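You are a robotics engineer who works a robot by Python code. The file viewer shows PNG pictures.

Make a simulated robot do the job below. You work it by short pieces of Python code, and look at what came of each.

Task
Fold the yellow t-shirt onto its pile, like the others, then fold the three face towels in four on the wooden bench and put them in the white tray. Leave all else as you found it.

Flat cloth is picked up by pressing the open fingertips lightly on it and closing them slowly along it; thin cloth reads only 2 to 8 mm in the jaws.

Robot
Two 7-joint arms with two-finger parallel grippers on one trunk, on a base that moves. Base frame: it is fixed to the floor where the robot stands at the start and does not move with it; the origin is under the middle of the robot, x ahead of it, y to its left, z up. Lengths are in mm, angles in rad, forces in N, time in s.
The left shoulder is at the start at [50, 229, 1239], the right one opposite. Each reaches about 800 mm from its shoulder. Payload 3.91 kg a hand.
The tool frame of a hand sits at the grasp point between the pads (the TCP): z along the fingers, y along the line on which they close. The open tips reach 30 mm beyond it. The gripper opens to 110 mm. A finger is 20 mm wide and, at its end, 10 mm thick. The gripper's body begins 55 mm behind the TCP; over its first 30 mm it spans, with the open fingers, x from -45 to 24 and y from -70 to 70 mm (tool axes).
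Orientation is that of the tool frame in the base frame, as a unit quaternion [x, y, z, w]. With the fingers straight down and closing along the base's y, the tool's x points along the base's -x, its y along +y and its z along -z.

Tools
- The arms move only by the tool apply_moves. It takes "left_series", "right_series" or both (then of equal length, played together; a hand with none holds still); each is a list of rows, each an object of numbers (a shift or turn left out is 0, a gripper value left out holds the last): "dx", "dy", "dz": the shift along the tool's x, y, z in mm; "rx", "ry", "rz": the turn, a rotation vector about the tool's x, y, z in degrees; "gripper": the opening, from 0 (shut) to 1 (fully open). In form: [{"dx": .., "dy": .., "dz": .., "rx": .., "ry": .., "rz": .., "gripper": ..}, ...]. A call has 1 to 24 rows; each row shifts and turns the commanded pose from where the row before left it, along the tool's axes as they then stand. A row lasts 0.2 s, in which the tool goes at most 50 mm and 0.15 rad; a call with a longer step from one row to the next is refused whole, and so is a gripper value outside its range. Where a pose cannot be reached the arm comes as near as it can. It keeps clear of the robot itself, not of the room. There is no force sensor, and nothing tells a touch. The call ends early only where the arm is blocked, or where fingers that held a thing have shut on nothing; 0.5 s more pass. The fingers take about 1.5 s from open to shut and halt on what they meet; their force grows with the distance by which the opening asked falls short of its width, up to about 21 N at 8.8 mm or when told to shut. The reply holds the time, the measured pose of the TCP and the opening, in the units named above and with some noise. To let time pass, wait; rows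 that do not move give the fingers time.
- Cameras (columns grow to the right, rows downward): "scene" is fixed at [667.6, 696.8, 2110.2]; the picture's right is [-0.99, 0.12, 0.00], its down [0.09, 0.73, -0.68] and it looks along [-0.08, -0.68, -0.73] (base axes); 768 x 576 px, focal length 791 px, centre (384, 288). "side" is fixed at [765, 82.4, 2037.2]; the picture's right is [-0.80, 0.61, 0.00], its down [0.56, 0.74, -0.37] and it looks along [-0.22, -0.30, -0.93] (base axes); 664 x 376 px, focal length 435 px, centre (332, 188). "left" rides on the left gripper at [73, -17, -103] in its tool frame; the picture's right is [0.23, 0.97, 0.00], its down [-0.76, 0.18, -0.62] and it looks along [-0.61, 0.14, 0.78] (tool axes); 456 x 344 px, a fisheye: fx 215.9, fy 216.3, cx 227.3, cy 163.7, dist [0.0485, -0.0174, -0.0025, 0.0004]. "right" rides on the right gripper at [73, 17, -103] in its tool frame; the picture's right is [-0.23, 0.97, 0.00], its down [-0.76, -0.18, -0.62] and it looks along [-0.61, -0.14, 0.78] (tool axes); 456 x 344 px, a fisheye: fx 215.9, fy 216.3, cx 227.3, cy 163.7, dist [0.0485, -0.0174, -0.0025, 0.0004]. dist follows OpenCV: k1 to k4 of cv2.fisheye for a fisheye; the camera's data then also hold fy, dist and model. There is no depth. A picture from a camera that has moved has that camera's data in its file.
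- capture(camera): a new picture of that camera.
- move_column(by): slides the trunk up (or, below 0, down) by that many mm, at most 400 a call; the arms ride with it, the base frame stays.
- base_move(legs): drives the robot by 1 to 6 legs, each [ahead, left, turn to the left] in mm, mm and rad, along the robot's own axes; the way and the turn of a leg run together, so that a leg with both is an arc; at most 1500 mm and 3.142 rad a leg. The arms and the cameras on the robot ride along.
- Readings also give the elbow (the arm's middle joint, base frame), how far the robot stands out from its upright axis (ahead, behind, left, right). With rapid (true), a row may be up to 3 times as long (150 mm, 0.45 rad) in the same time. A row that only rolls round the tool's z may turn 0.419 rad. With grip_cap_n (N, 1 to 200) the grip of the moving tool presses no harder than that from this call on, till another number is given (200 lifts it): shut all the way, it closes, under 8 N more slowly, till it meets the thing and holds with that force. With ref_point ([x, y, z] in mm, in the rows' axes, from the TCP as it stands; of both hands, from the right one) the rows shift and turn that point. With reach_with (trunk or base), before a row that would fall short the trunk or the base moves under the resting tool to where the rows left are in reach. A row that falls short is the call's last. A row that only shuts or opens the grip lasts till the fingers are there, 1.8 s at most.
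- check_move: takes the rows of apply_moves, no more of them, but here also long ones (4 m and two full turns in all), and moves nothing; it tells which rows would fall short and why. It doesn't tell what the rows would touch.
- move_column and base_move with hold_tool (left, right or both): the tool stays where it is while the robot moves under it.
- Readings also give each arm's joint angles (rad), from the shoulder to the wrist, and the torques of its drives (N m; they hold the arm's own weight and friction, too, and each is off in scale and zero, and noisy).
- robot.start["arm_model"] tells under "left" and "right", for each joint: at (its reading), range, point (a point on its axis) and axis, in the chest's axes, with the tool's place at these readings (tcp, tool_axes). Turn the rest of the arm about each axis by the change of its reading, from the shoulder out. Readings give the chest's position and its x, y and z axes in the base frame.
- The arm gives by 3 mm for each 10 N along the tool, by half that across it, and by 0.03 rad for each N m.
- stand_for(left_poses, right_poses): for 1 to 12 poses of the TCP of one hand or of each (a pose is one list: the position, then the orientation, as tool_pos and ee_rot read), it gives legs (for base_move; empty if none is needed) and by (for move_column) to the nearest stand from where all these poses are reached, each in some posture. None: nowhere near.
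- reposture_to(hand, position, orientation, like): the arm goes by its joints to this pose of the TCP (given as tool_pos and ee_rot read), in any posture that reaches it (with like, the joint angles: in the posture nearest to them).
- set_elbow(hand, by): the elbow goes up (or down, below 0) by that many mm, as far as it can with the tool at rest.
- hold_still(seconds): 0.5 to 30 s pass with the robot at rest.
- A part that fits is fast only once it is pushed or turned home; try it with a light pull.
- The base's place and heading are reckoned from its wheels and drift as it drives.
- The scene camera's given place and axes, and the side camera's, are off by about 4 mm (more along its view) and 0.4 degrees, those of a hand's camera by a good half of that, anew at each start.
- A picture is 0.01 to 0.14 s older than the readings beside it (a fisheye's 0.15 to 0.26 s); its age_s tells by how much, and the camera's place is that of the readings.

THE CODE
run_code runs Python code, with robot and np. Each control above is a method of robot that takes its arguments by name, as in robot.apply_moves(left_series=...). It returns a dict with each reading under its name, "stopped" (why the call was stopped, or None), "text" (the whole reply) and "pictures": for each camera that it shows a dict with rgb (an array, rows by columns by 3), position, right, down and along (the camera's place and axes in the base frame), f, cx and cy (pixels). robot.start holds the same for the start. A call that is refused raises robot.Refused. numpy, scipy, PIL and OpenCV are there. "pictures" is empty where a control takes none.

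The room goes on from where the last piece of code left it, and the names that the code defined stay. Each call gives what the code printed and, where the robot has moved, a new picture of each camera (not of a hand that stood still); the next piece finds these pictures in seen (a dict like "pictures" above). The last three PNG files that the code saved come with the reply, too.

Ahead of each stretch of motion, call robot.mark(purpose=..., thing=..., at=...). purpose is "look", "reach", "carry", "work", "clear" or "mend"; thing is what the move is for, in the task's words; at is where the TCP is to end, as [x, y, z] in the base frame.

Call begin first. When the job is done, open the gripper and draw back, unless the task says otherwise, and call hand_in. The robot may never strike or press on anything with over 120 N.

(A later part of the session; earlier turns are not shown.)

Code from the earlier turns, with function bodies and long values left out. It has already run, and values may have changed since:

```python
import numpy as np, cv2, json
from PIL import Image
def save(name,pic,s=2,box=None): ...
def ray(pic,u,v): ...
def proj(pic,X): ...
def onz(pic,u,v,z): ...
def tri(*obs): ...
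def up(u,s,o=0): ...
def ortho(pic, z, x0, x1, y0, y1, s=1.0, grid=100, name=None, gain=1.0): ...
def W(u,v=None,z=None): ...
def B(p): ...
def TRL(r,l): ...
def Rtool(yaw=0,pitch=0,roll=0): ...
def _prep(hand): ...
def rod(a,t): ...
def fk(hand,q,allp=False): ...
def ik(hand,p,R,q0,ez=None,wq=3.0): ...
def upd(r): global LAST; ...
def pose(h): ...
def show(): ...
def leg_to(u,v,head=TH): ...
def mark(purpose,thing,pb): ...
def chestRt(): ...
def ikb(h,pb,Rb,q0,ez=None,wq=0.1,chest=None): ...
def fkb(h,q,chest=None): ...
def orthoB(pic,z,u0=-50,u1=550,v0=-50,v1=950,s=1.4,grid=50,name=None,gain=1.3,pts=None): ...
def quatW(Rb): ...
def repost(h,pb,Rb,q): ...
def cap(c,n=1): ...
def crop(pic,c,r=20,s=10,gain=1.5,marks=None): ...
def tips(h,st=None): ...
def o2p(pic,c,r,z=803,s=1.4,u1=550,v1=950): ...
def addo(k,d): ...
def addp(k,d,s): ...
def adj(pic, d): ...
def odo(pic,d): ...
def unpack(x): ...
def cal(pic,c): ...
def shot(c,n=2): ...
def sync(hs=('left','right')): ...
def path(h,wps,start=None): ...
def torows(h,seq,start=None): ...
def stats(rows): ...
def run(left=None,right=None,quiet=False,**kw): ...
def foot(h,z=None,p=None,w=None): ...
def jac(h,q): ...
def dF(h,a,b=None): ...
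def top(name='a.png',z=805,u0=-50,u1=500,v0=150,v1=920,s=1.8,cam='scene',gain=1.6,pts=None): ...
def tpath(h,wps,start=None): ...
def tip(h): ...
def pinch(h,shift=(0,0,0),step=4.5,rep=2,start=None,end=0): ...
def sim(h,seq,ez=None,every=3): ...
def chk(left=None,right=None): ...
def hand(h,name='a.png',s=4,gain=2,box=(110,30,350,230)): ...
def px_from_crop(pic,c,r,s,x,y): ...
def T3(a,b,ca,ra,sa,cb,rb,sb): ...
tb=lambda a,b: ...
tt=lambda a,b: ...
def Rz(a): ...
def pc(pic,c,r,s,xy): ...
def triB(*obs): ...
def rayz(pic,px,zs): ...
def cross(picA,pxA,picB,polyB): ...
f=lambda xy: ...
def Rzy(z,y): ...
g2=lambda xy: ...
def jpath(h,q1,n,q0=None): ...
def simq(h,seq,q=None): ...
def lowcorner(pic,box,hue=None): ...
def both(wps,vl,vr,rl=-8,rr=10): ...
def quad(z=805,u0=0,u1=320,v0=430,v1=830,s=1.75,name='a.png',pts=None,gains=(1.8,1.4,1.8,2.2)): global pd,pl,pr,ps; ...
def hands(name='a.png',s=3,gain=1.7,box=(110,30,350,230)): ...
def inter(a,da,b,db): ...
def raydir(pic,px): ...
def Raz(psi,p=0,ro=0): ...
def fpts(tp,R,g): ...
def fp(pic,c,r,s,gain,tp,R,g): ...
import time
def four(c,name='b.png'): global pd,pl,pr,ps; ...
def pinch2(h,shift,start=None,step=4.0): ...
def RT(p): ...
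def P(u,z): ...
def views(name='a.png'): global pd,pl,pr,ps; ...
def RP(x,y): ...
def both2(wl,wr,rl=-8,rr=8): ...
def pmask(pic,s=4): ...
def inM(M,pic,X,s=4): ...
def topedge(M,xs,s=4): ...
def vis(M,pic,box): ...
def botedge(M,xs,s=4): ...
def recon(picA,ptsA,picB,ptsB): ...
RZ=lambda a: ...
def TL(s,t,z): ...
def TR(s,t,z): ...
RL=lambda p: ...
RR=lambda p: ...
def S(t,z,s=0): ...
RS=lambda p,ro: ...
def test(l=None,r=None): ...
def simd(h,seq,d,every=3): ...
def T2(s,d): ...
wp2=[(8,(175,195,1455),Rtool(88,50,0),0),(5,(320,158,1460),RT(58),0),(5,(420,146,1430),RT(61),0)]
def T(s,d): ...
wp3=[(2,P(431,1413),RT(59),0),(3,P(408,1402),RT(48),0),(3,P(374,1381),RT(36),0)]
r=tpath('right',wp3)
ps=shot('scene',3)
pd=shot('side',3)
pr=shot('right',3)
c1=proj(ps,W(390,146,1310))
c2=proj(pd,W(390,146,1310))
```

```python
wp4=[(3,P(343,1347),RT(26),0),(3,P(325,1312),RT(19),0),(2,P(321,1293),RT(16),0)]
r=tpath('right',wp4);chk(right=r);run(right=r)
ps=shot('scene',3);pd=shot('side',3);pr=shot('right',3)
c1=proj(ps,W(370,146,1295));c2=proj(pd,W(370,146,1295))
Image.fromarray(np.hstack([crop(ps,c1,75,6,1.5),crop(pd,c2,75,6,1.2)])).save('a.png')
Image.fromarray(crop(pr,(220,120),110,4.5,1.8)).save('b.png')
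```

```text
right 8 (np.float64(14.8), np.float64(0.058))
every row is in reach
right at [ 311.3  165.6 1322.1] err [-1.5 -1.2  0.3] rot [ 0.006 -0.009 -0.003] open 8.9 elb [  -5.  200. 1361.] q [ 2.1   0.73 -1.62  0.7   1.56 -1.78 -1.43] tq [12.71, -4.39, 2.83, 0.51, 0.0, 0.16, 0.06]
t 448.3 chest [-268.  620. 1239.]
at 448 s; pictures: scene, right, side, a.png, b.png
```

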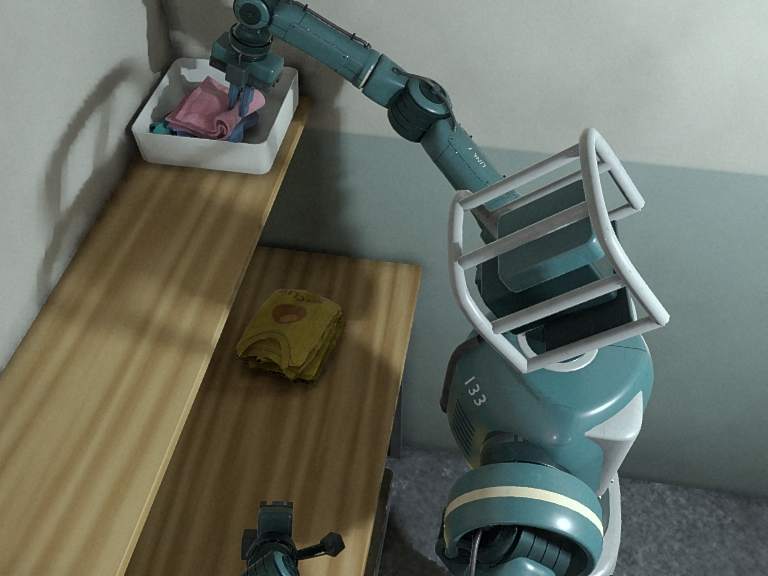

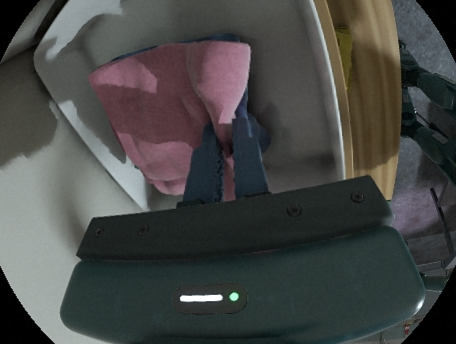

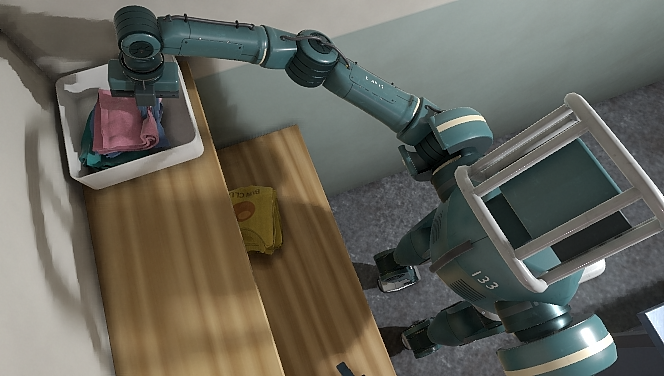

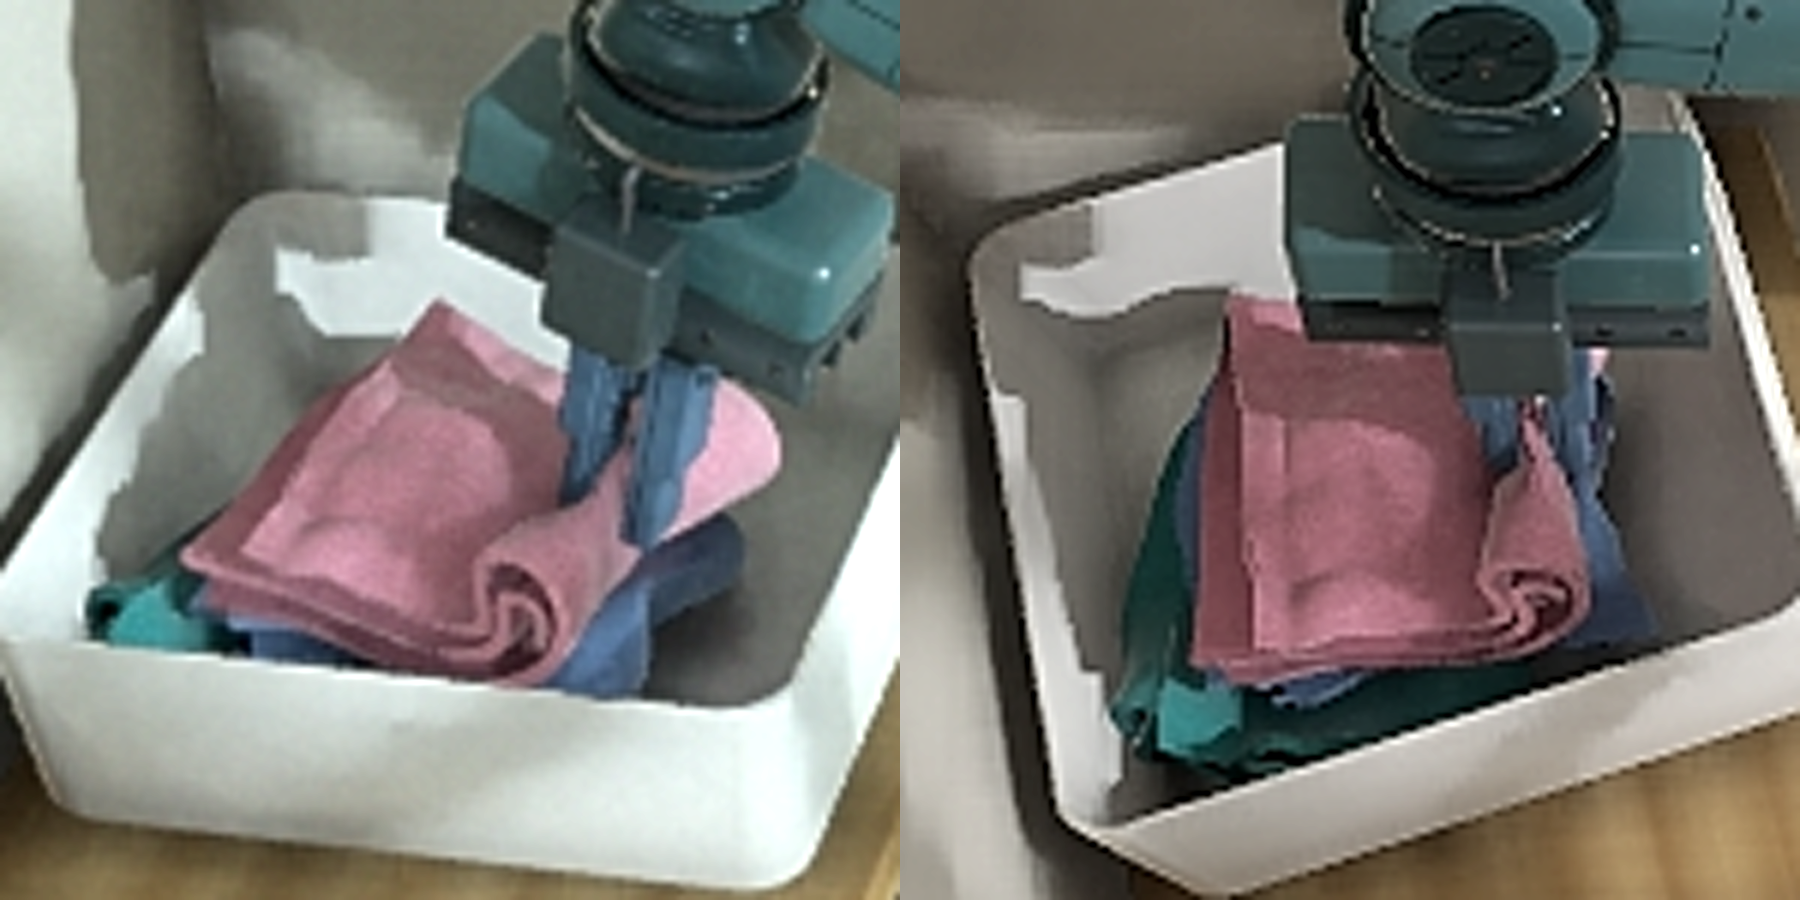

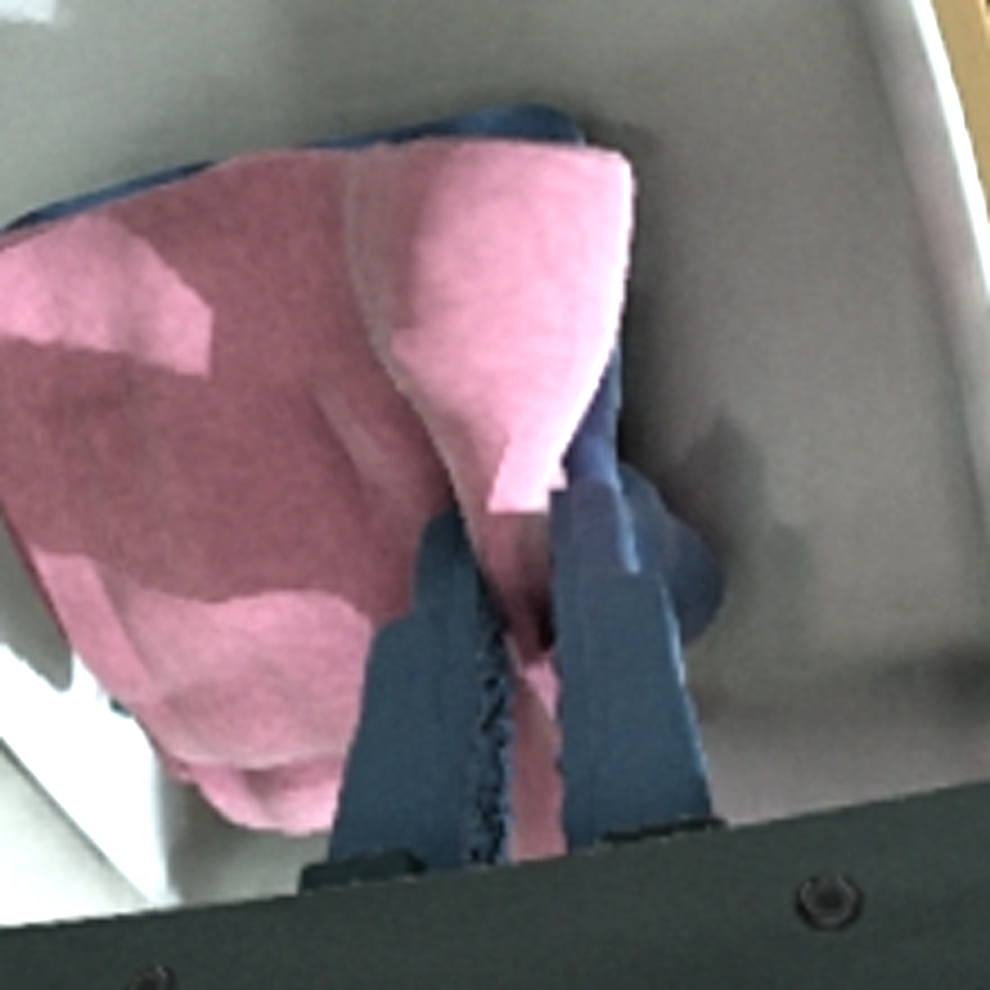

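```python
r=tpath('right',[(3,P(315,1295),RT(35),0)])
r2=tpath('right',[(4,P(314,1299),RT(35),34),(3,P(297,1311),RT(36),36),(3,(276,186,1372),RT(38),40)],start=r[-1])
chk(right=r+r2)
run(right=r,quiet=True)
mark('clear','pink face towel',(276,186,1372))
run(right=r2);time.sleep(.5)
ps=shot('scene',4);pd=shot('side',4);pr=shot('right',4)
Image.fromarray(np.hstack([crop(ps,c1,75,6,1.5),crop(pd,c2,56,8,1.3)[[*range(896),0,0,0,0]]])).save('a.png')
Image.fromarray(np.hstack([orthoB(p,1295,220,490,10,280,2.2,gain=g) for p,g in((ps,1.5),(pd,1.3),(pr,2))])).save('b.png')
```

```text
right 13 (np.float64(28.8), np.float64(0.111))
every row is in reach
right at [ 256.   188.2 1395.4] err [-1.8 -1.  -0.2] rot [ 0.003 -0.002 -0.002] open 40.1 elb [ -82.  136. 1356.] q [ 2.28  1.02 -1.58  1.33  1.49 -1.65 -1.13] tq [10.04, -5.57, 4.51, -0.86, -0.28, 0.43, -0.03]
t 452.2 chest [-268.  620. 1240.]
at 452 s; pictures: scene, right, side, a.png, b.png
```

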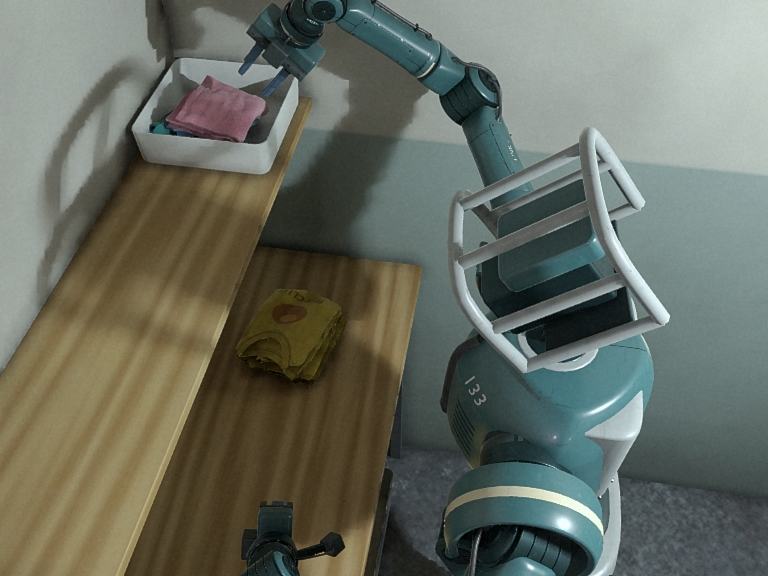

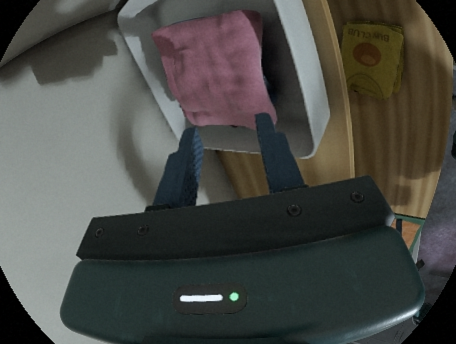

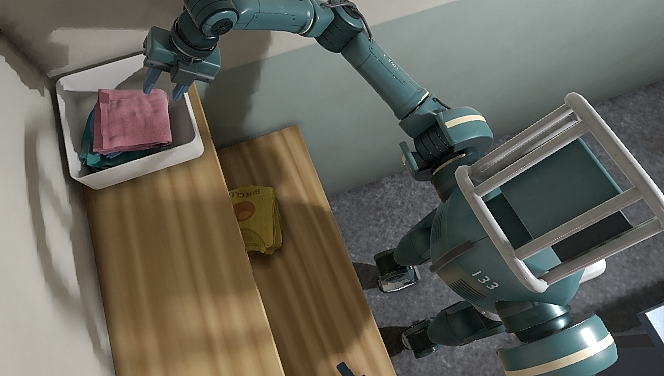

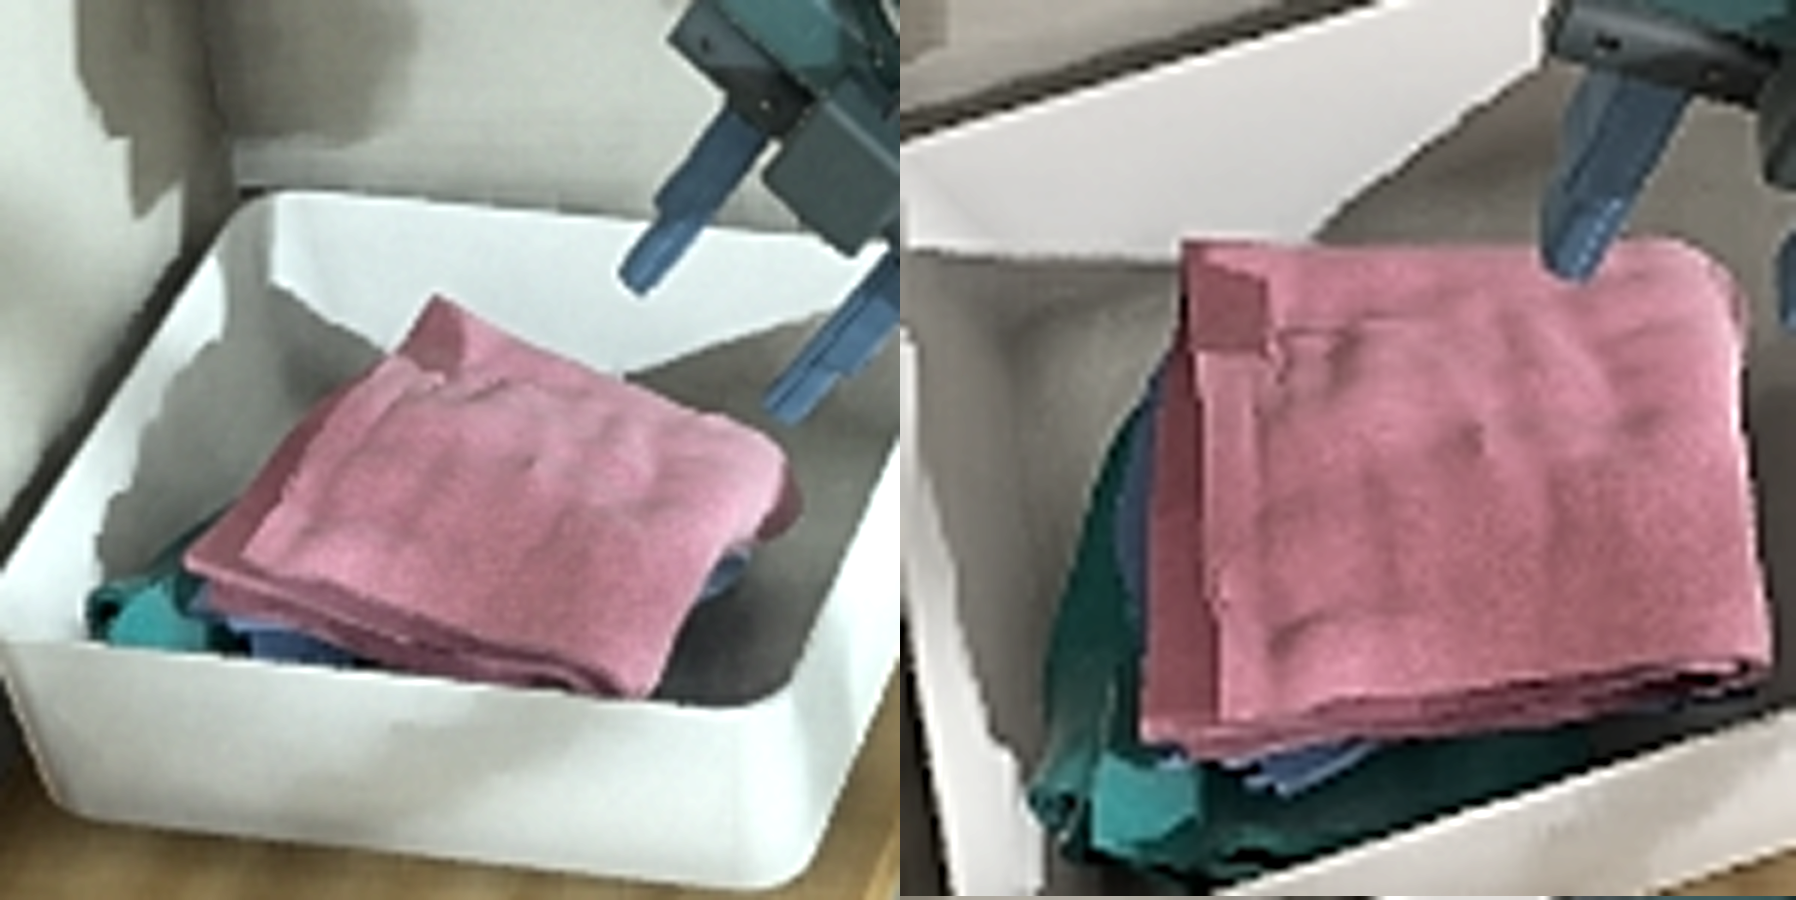

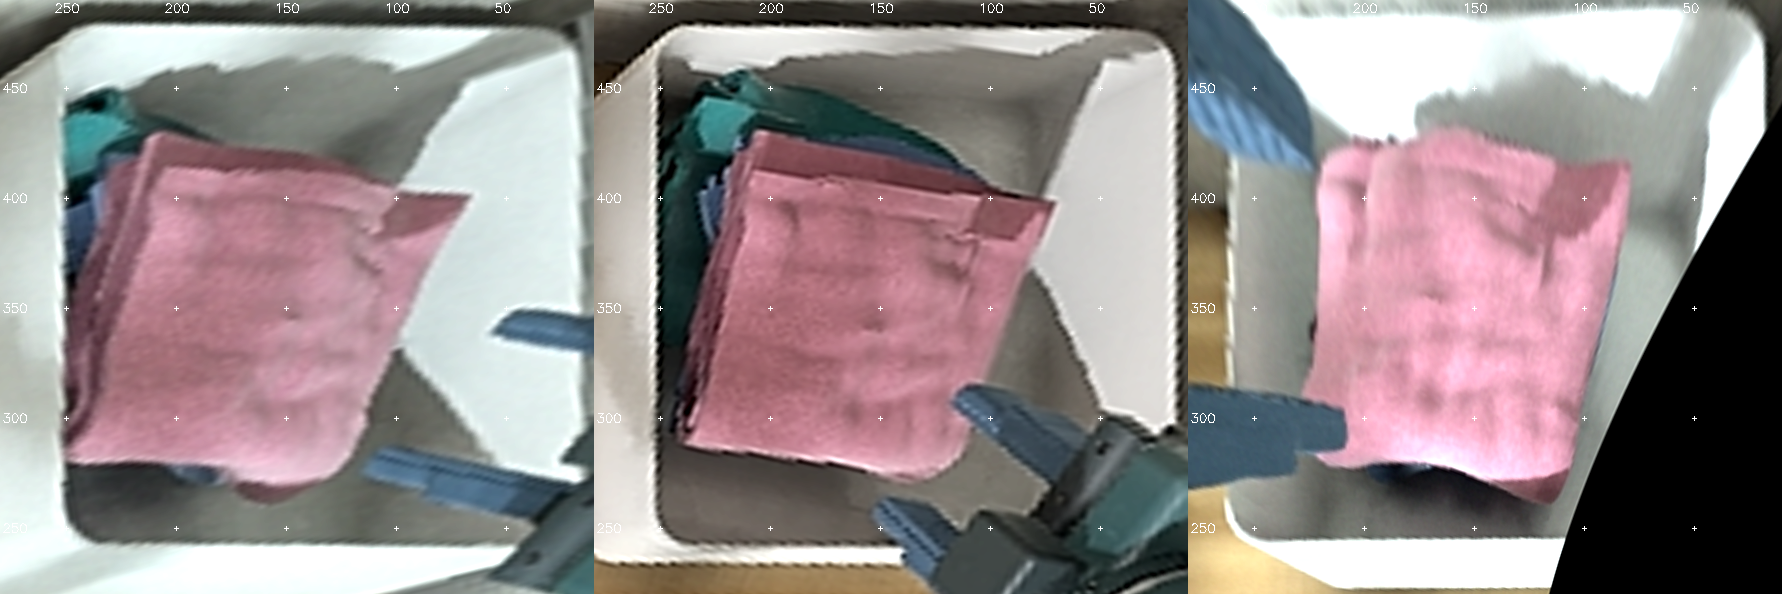

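```python
r=tpath('right',[(8,(110,300,1335),Rtool(88,28,0),90)])
l=tpath('left',[(8,(70,800,1030),Rtool(0,10,-30),90)])
chk(l,r);sim('left',l,every=4);sim('right',r,every=4)
mark('clear','pink face towel',(110,300,1335))
run(l,r)
ps=shot('scene',6);pd=shot('side',6);pr=shot('right',4);pl=shot('left',4)
s0=robot.start['pictures']
up2=lambda im,s:cv2.resize(np.clip(im*1.35,0,255).astype(np.uint8),None,fx=s,fy=s,interpolation=cv2.INTER_CUBIC)
Image.fromarray(np.hstack([up2(s0['scene']['rgb'],1.25),up2(ps['rgb'],1.25)])).save('a.png')
Image.fromarray(np.hstack([crop(ps,proj(ps,W(230,290,840)),75,6,1.9),crop(pd,proj(pd,W(200,290,840)),45,10,1.7)])).save('b.png')
```

```text
left 8 (np.float64(13.4), np.float64(0.04))
right 8 (np.float64(24.9), np.float64(0.028))
every row is in reach
left 3 [ 0.68  1.22 -0.87  2.29  1.52 -0.98  0.97] 0.0 elb [-133. 1135. 1155.] wr [  56.  901. 1166.]
left 7 [ 0.78  1.34 -0.81  2.4   1.58 -1.14  1.01] 0.0 elb [-149. 1147. 1188.] wr [  32.  908. 1218.]
right 3 [ 2.34  1.14 -1.54  1.67  1.63 -1.8  -0.94] 0.0 elb [-111.  118. 1344.] wr [  74.  254. 1538.]
right 7 [ 2.41  1.19 -1.48  1.94  1.85 -1.9  -0.73] 0.0 elb [-129.  110. 1340.] wr [   7.  300. 1529.]
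left at [  64.8  815.  1056.7] err [0.  0.2 1.1] rot [ 0.001 -0.001  0.001] open 89.5 elb [-149. 1147. 1188.] q [ 0.78  1.34 -0.81  2.4   1.58 -1.15  1.02] tq [6.74, 4.7, 5.0, 1.05, 0.07, 0.42, 0.09]
right at [  93.7  298.9 1361.8] err [-2.2 -1.1  0.3] rot [ 0.002 -0.01  -0.003] open 89.8 elb [-130.  109. 1337.] q [ 2.39  1.2  -1.45  1.95  1.85 -1.91 -0.73] tq [6.25, -5.89, 3.46, -2.72, -0.19, 0.23, 0.02]
t 454.3 chest [-268.  620. 1239.]
at 454 s; pictures: scene, right, left, side, a.png, b.png
```

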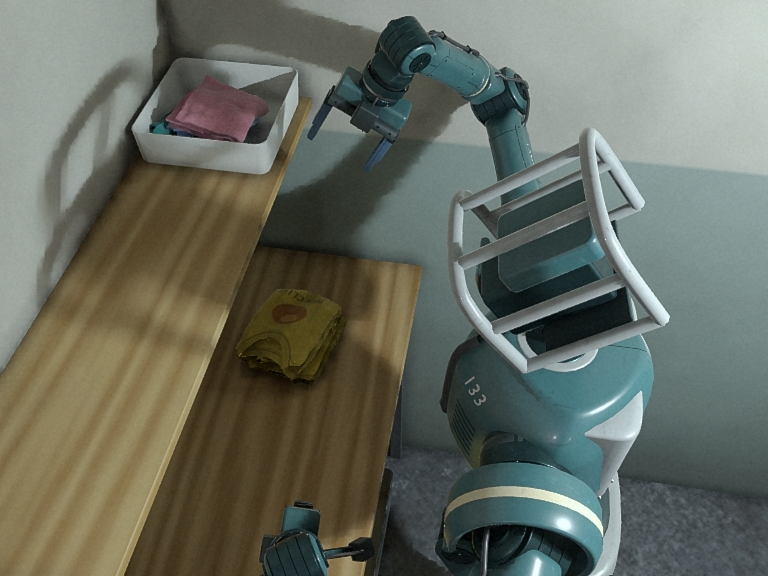

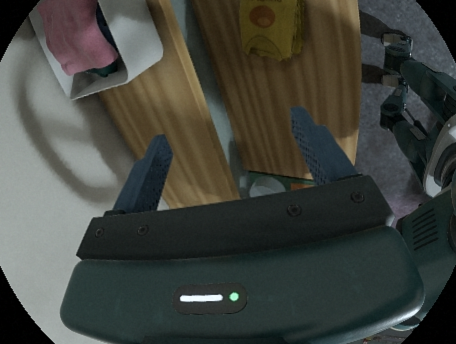

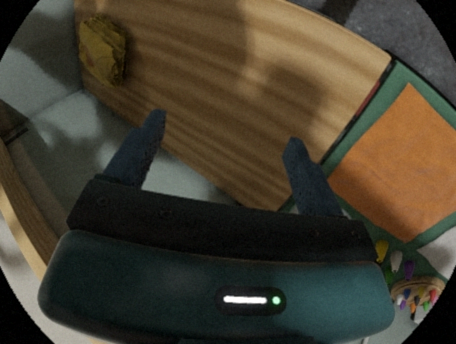

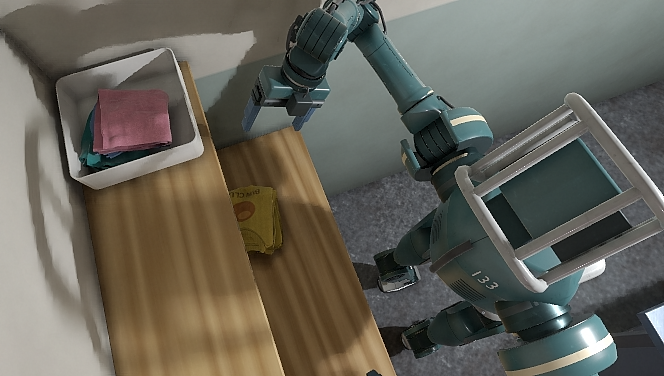

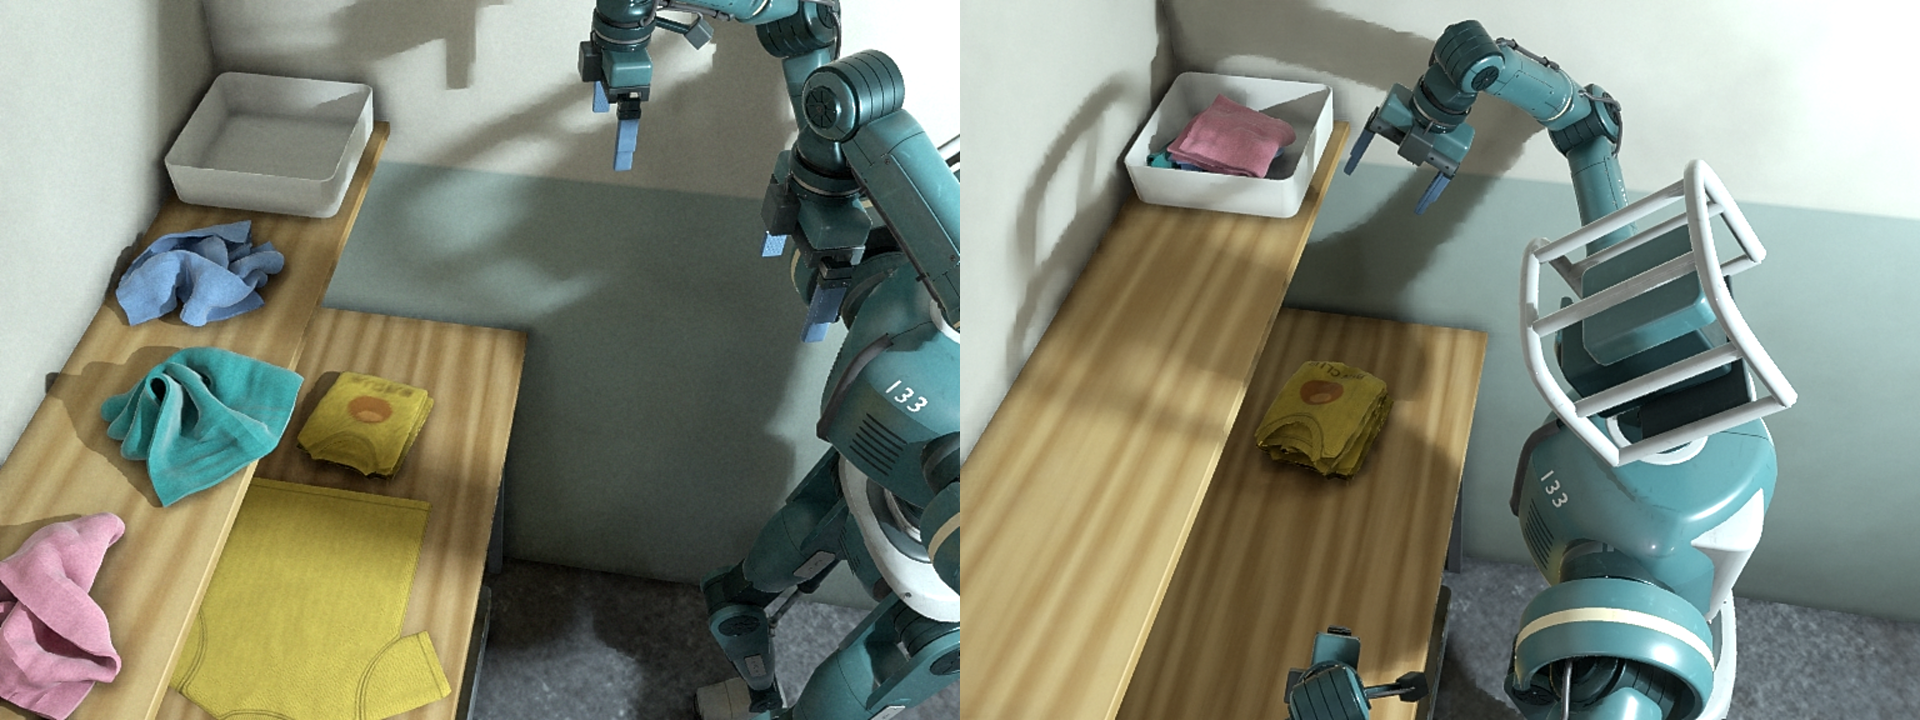

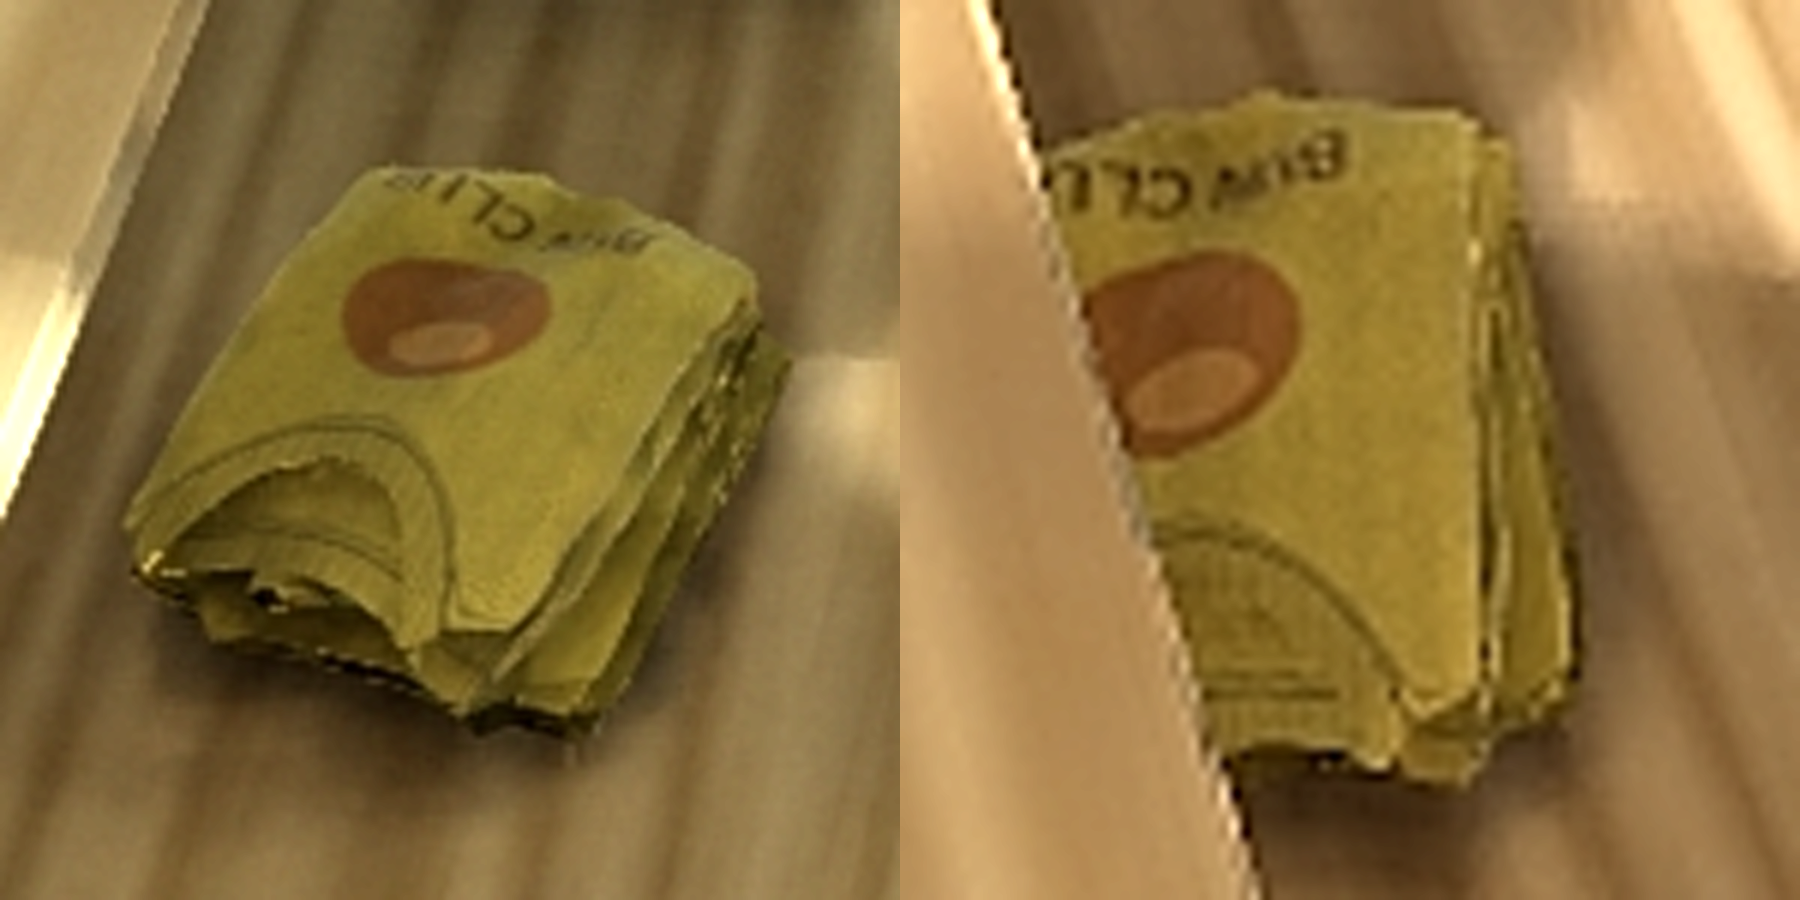

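Request:
hand_in()

```text
Handed in.
```

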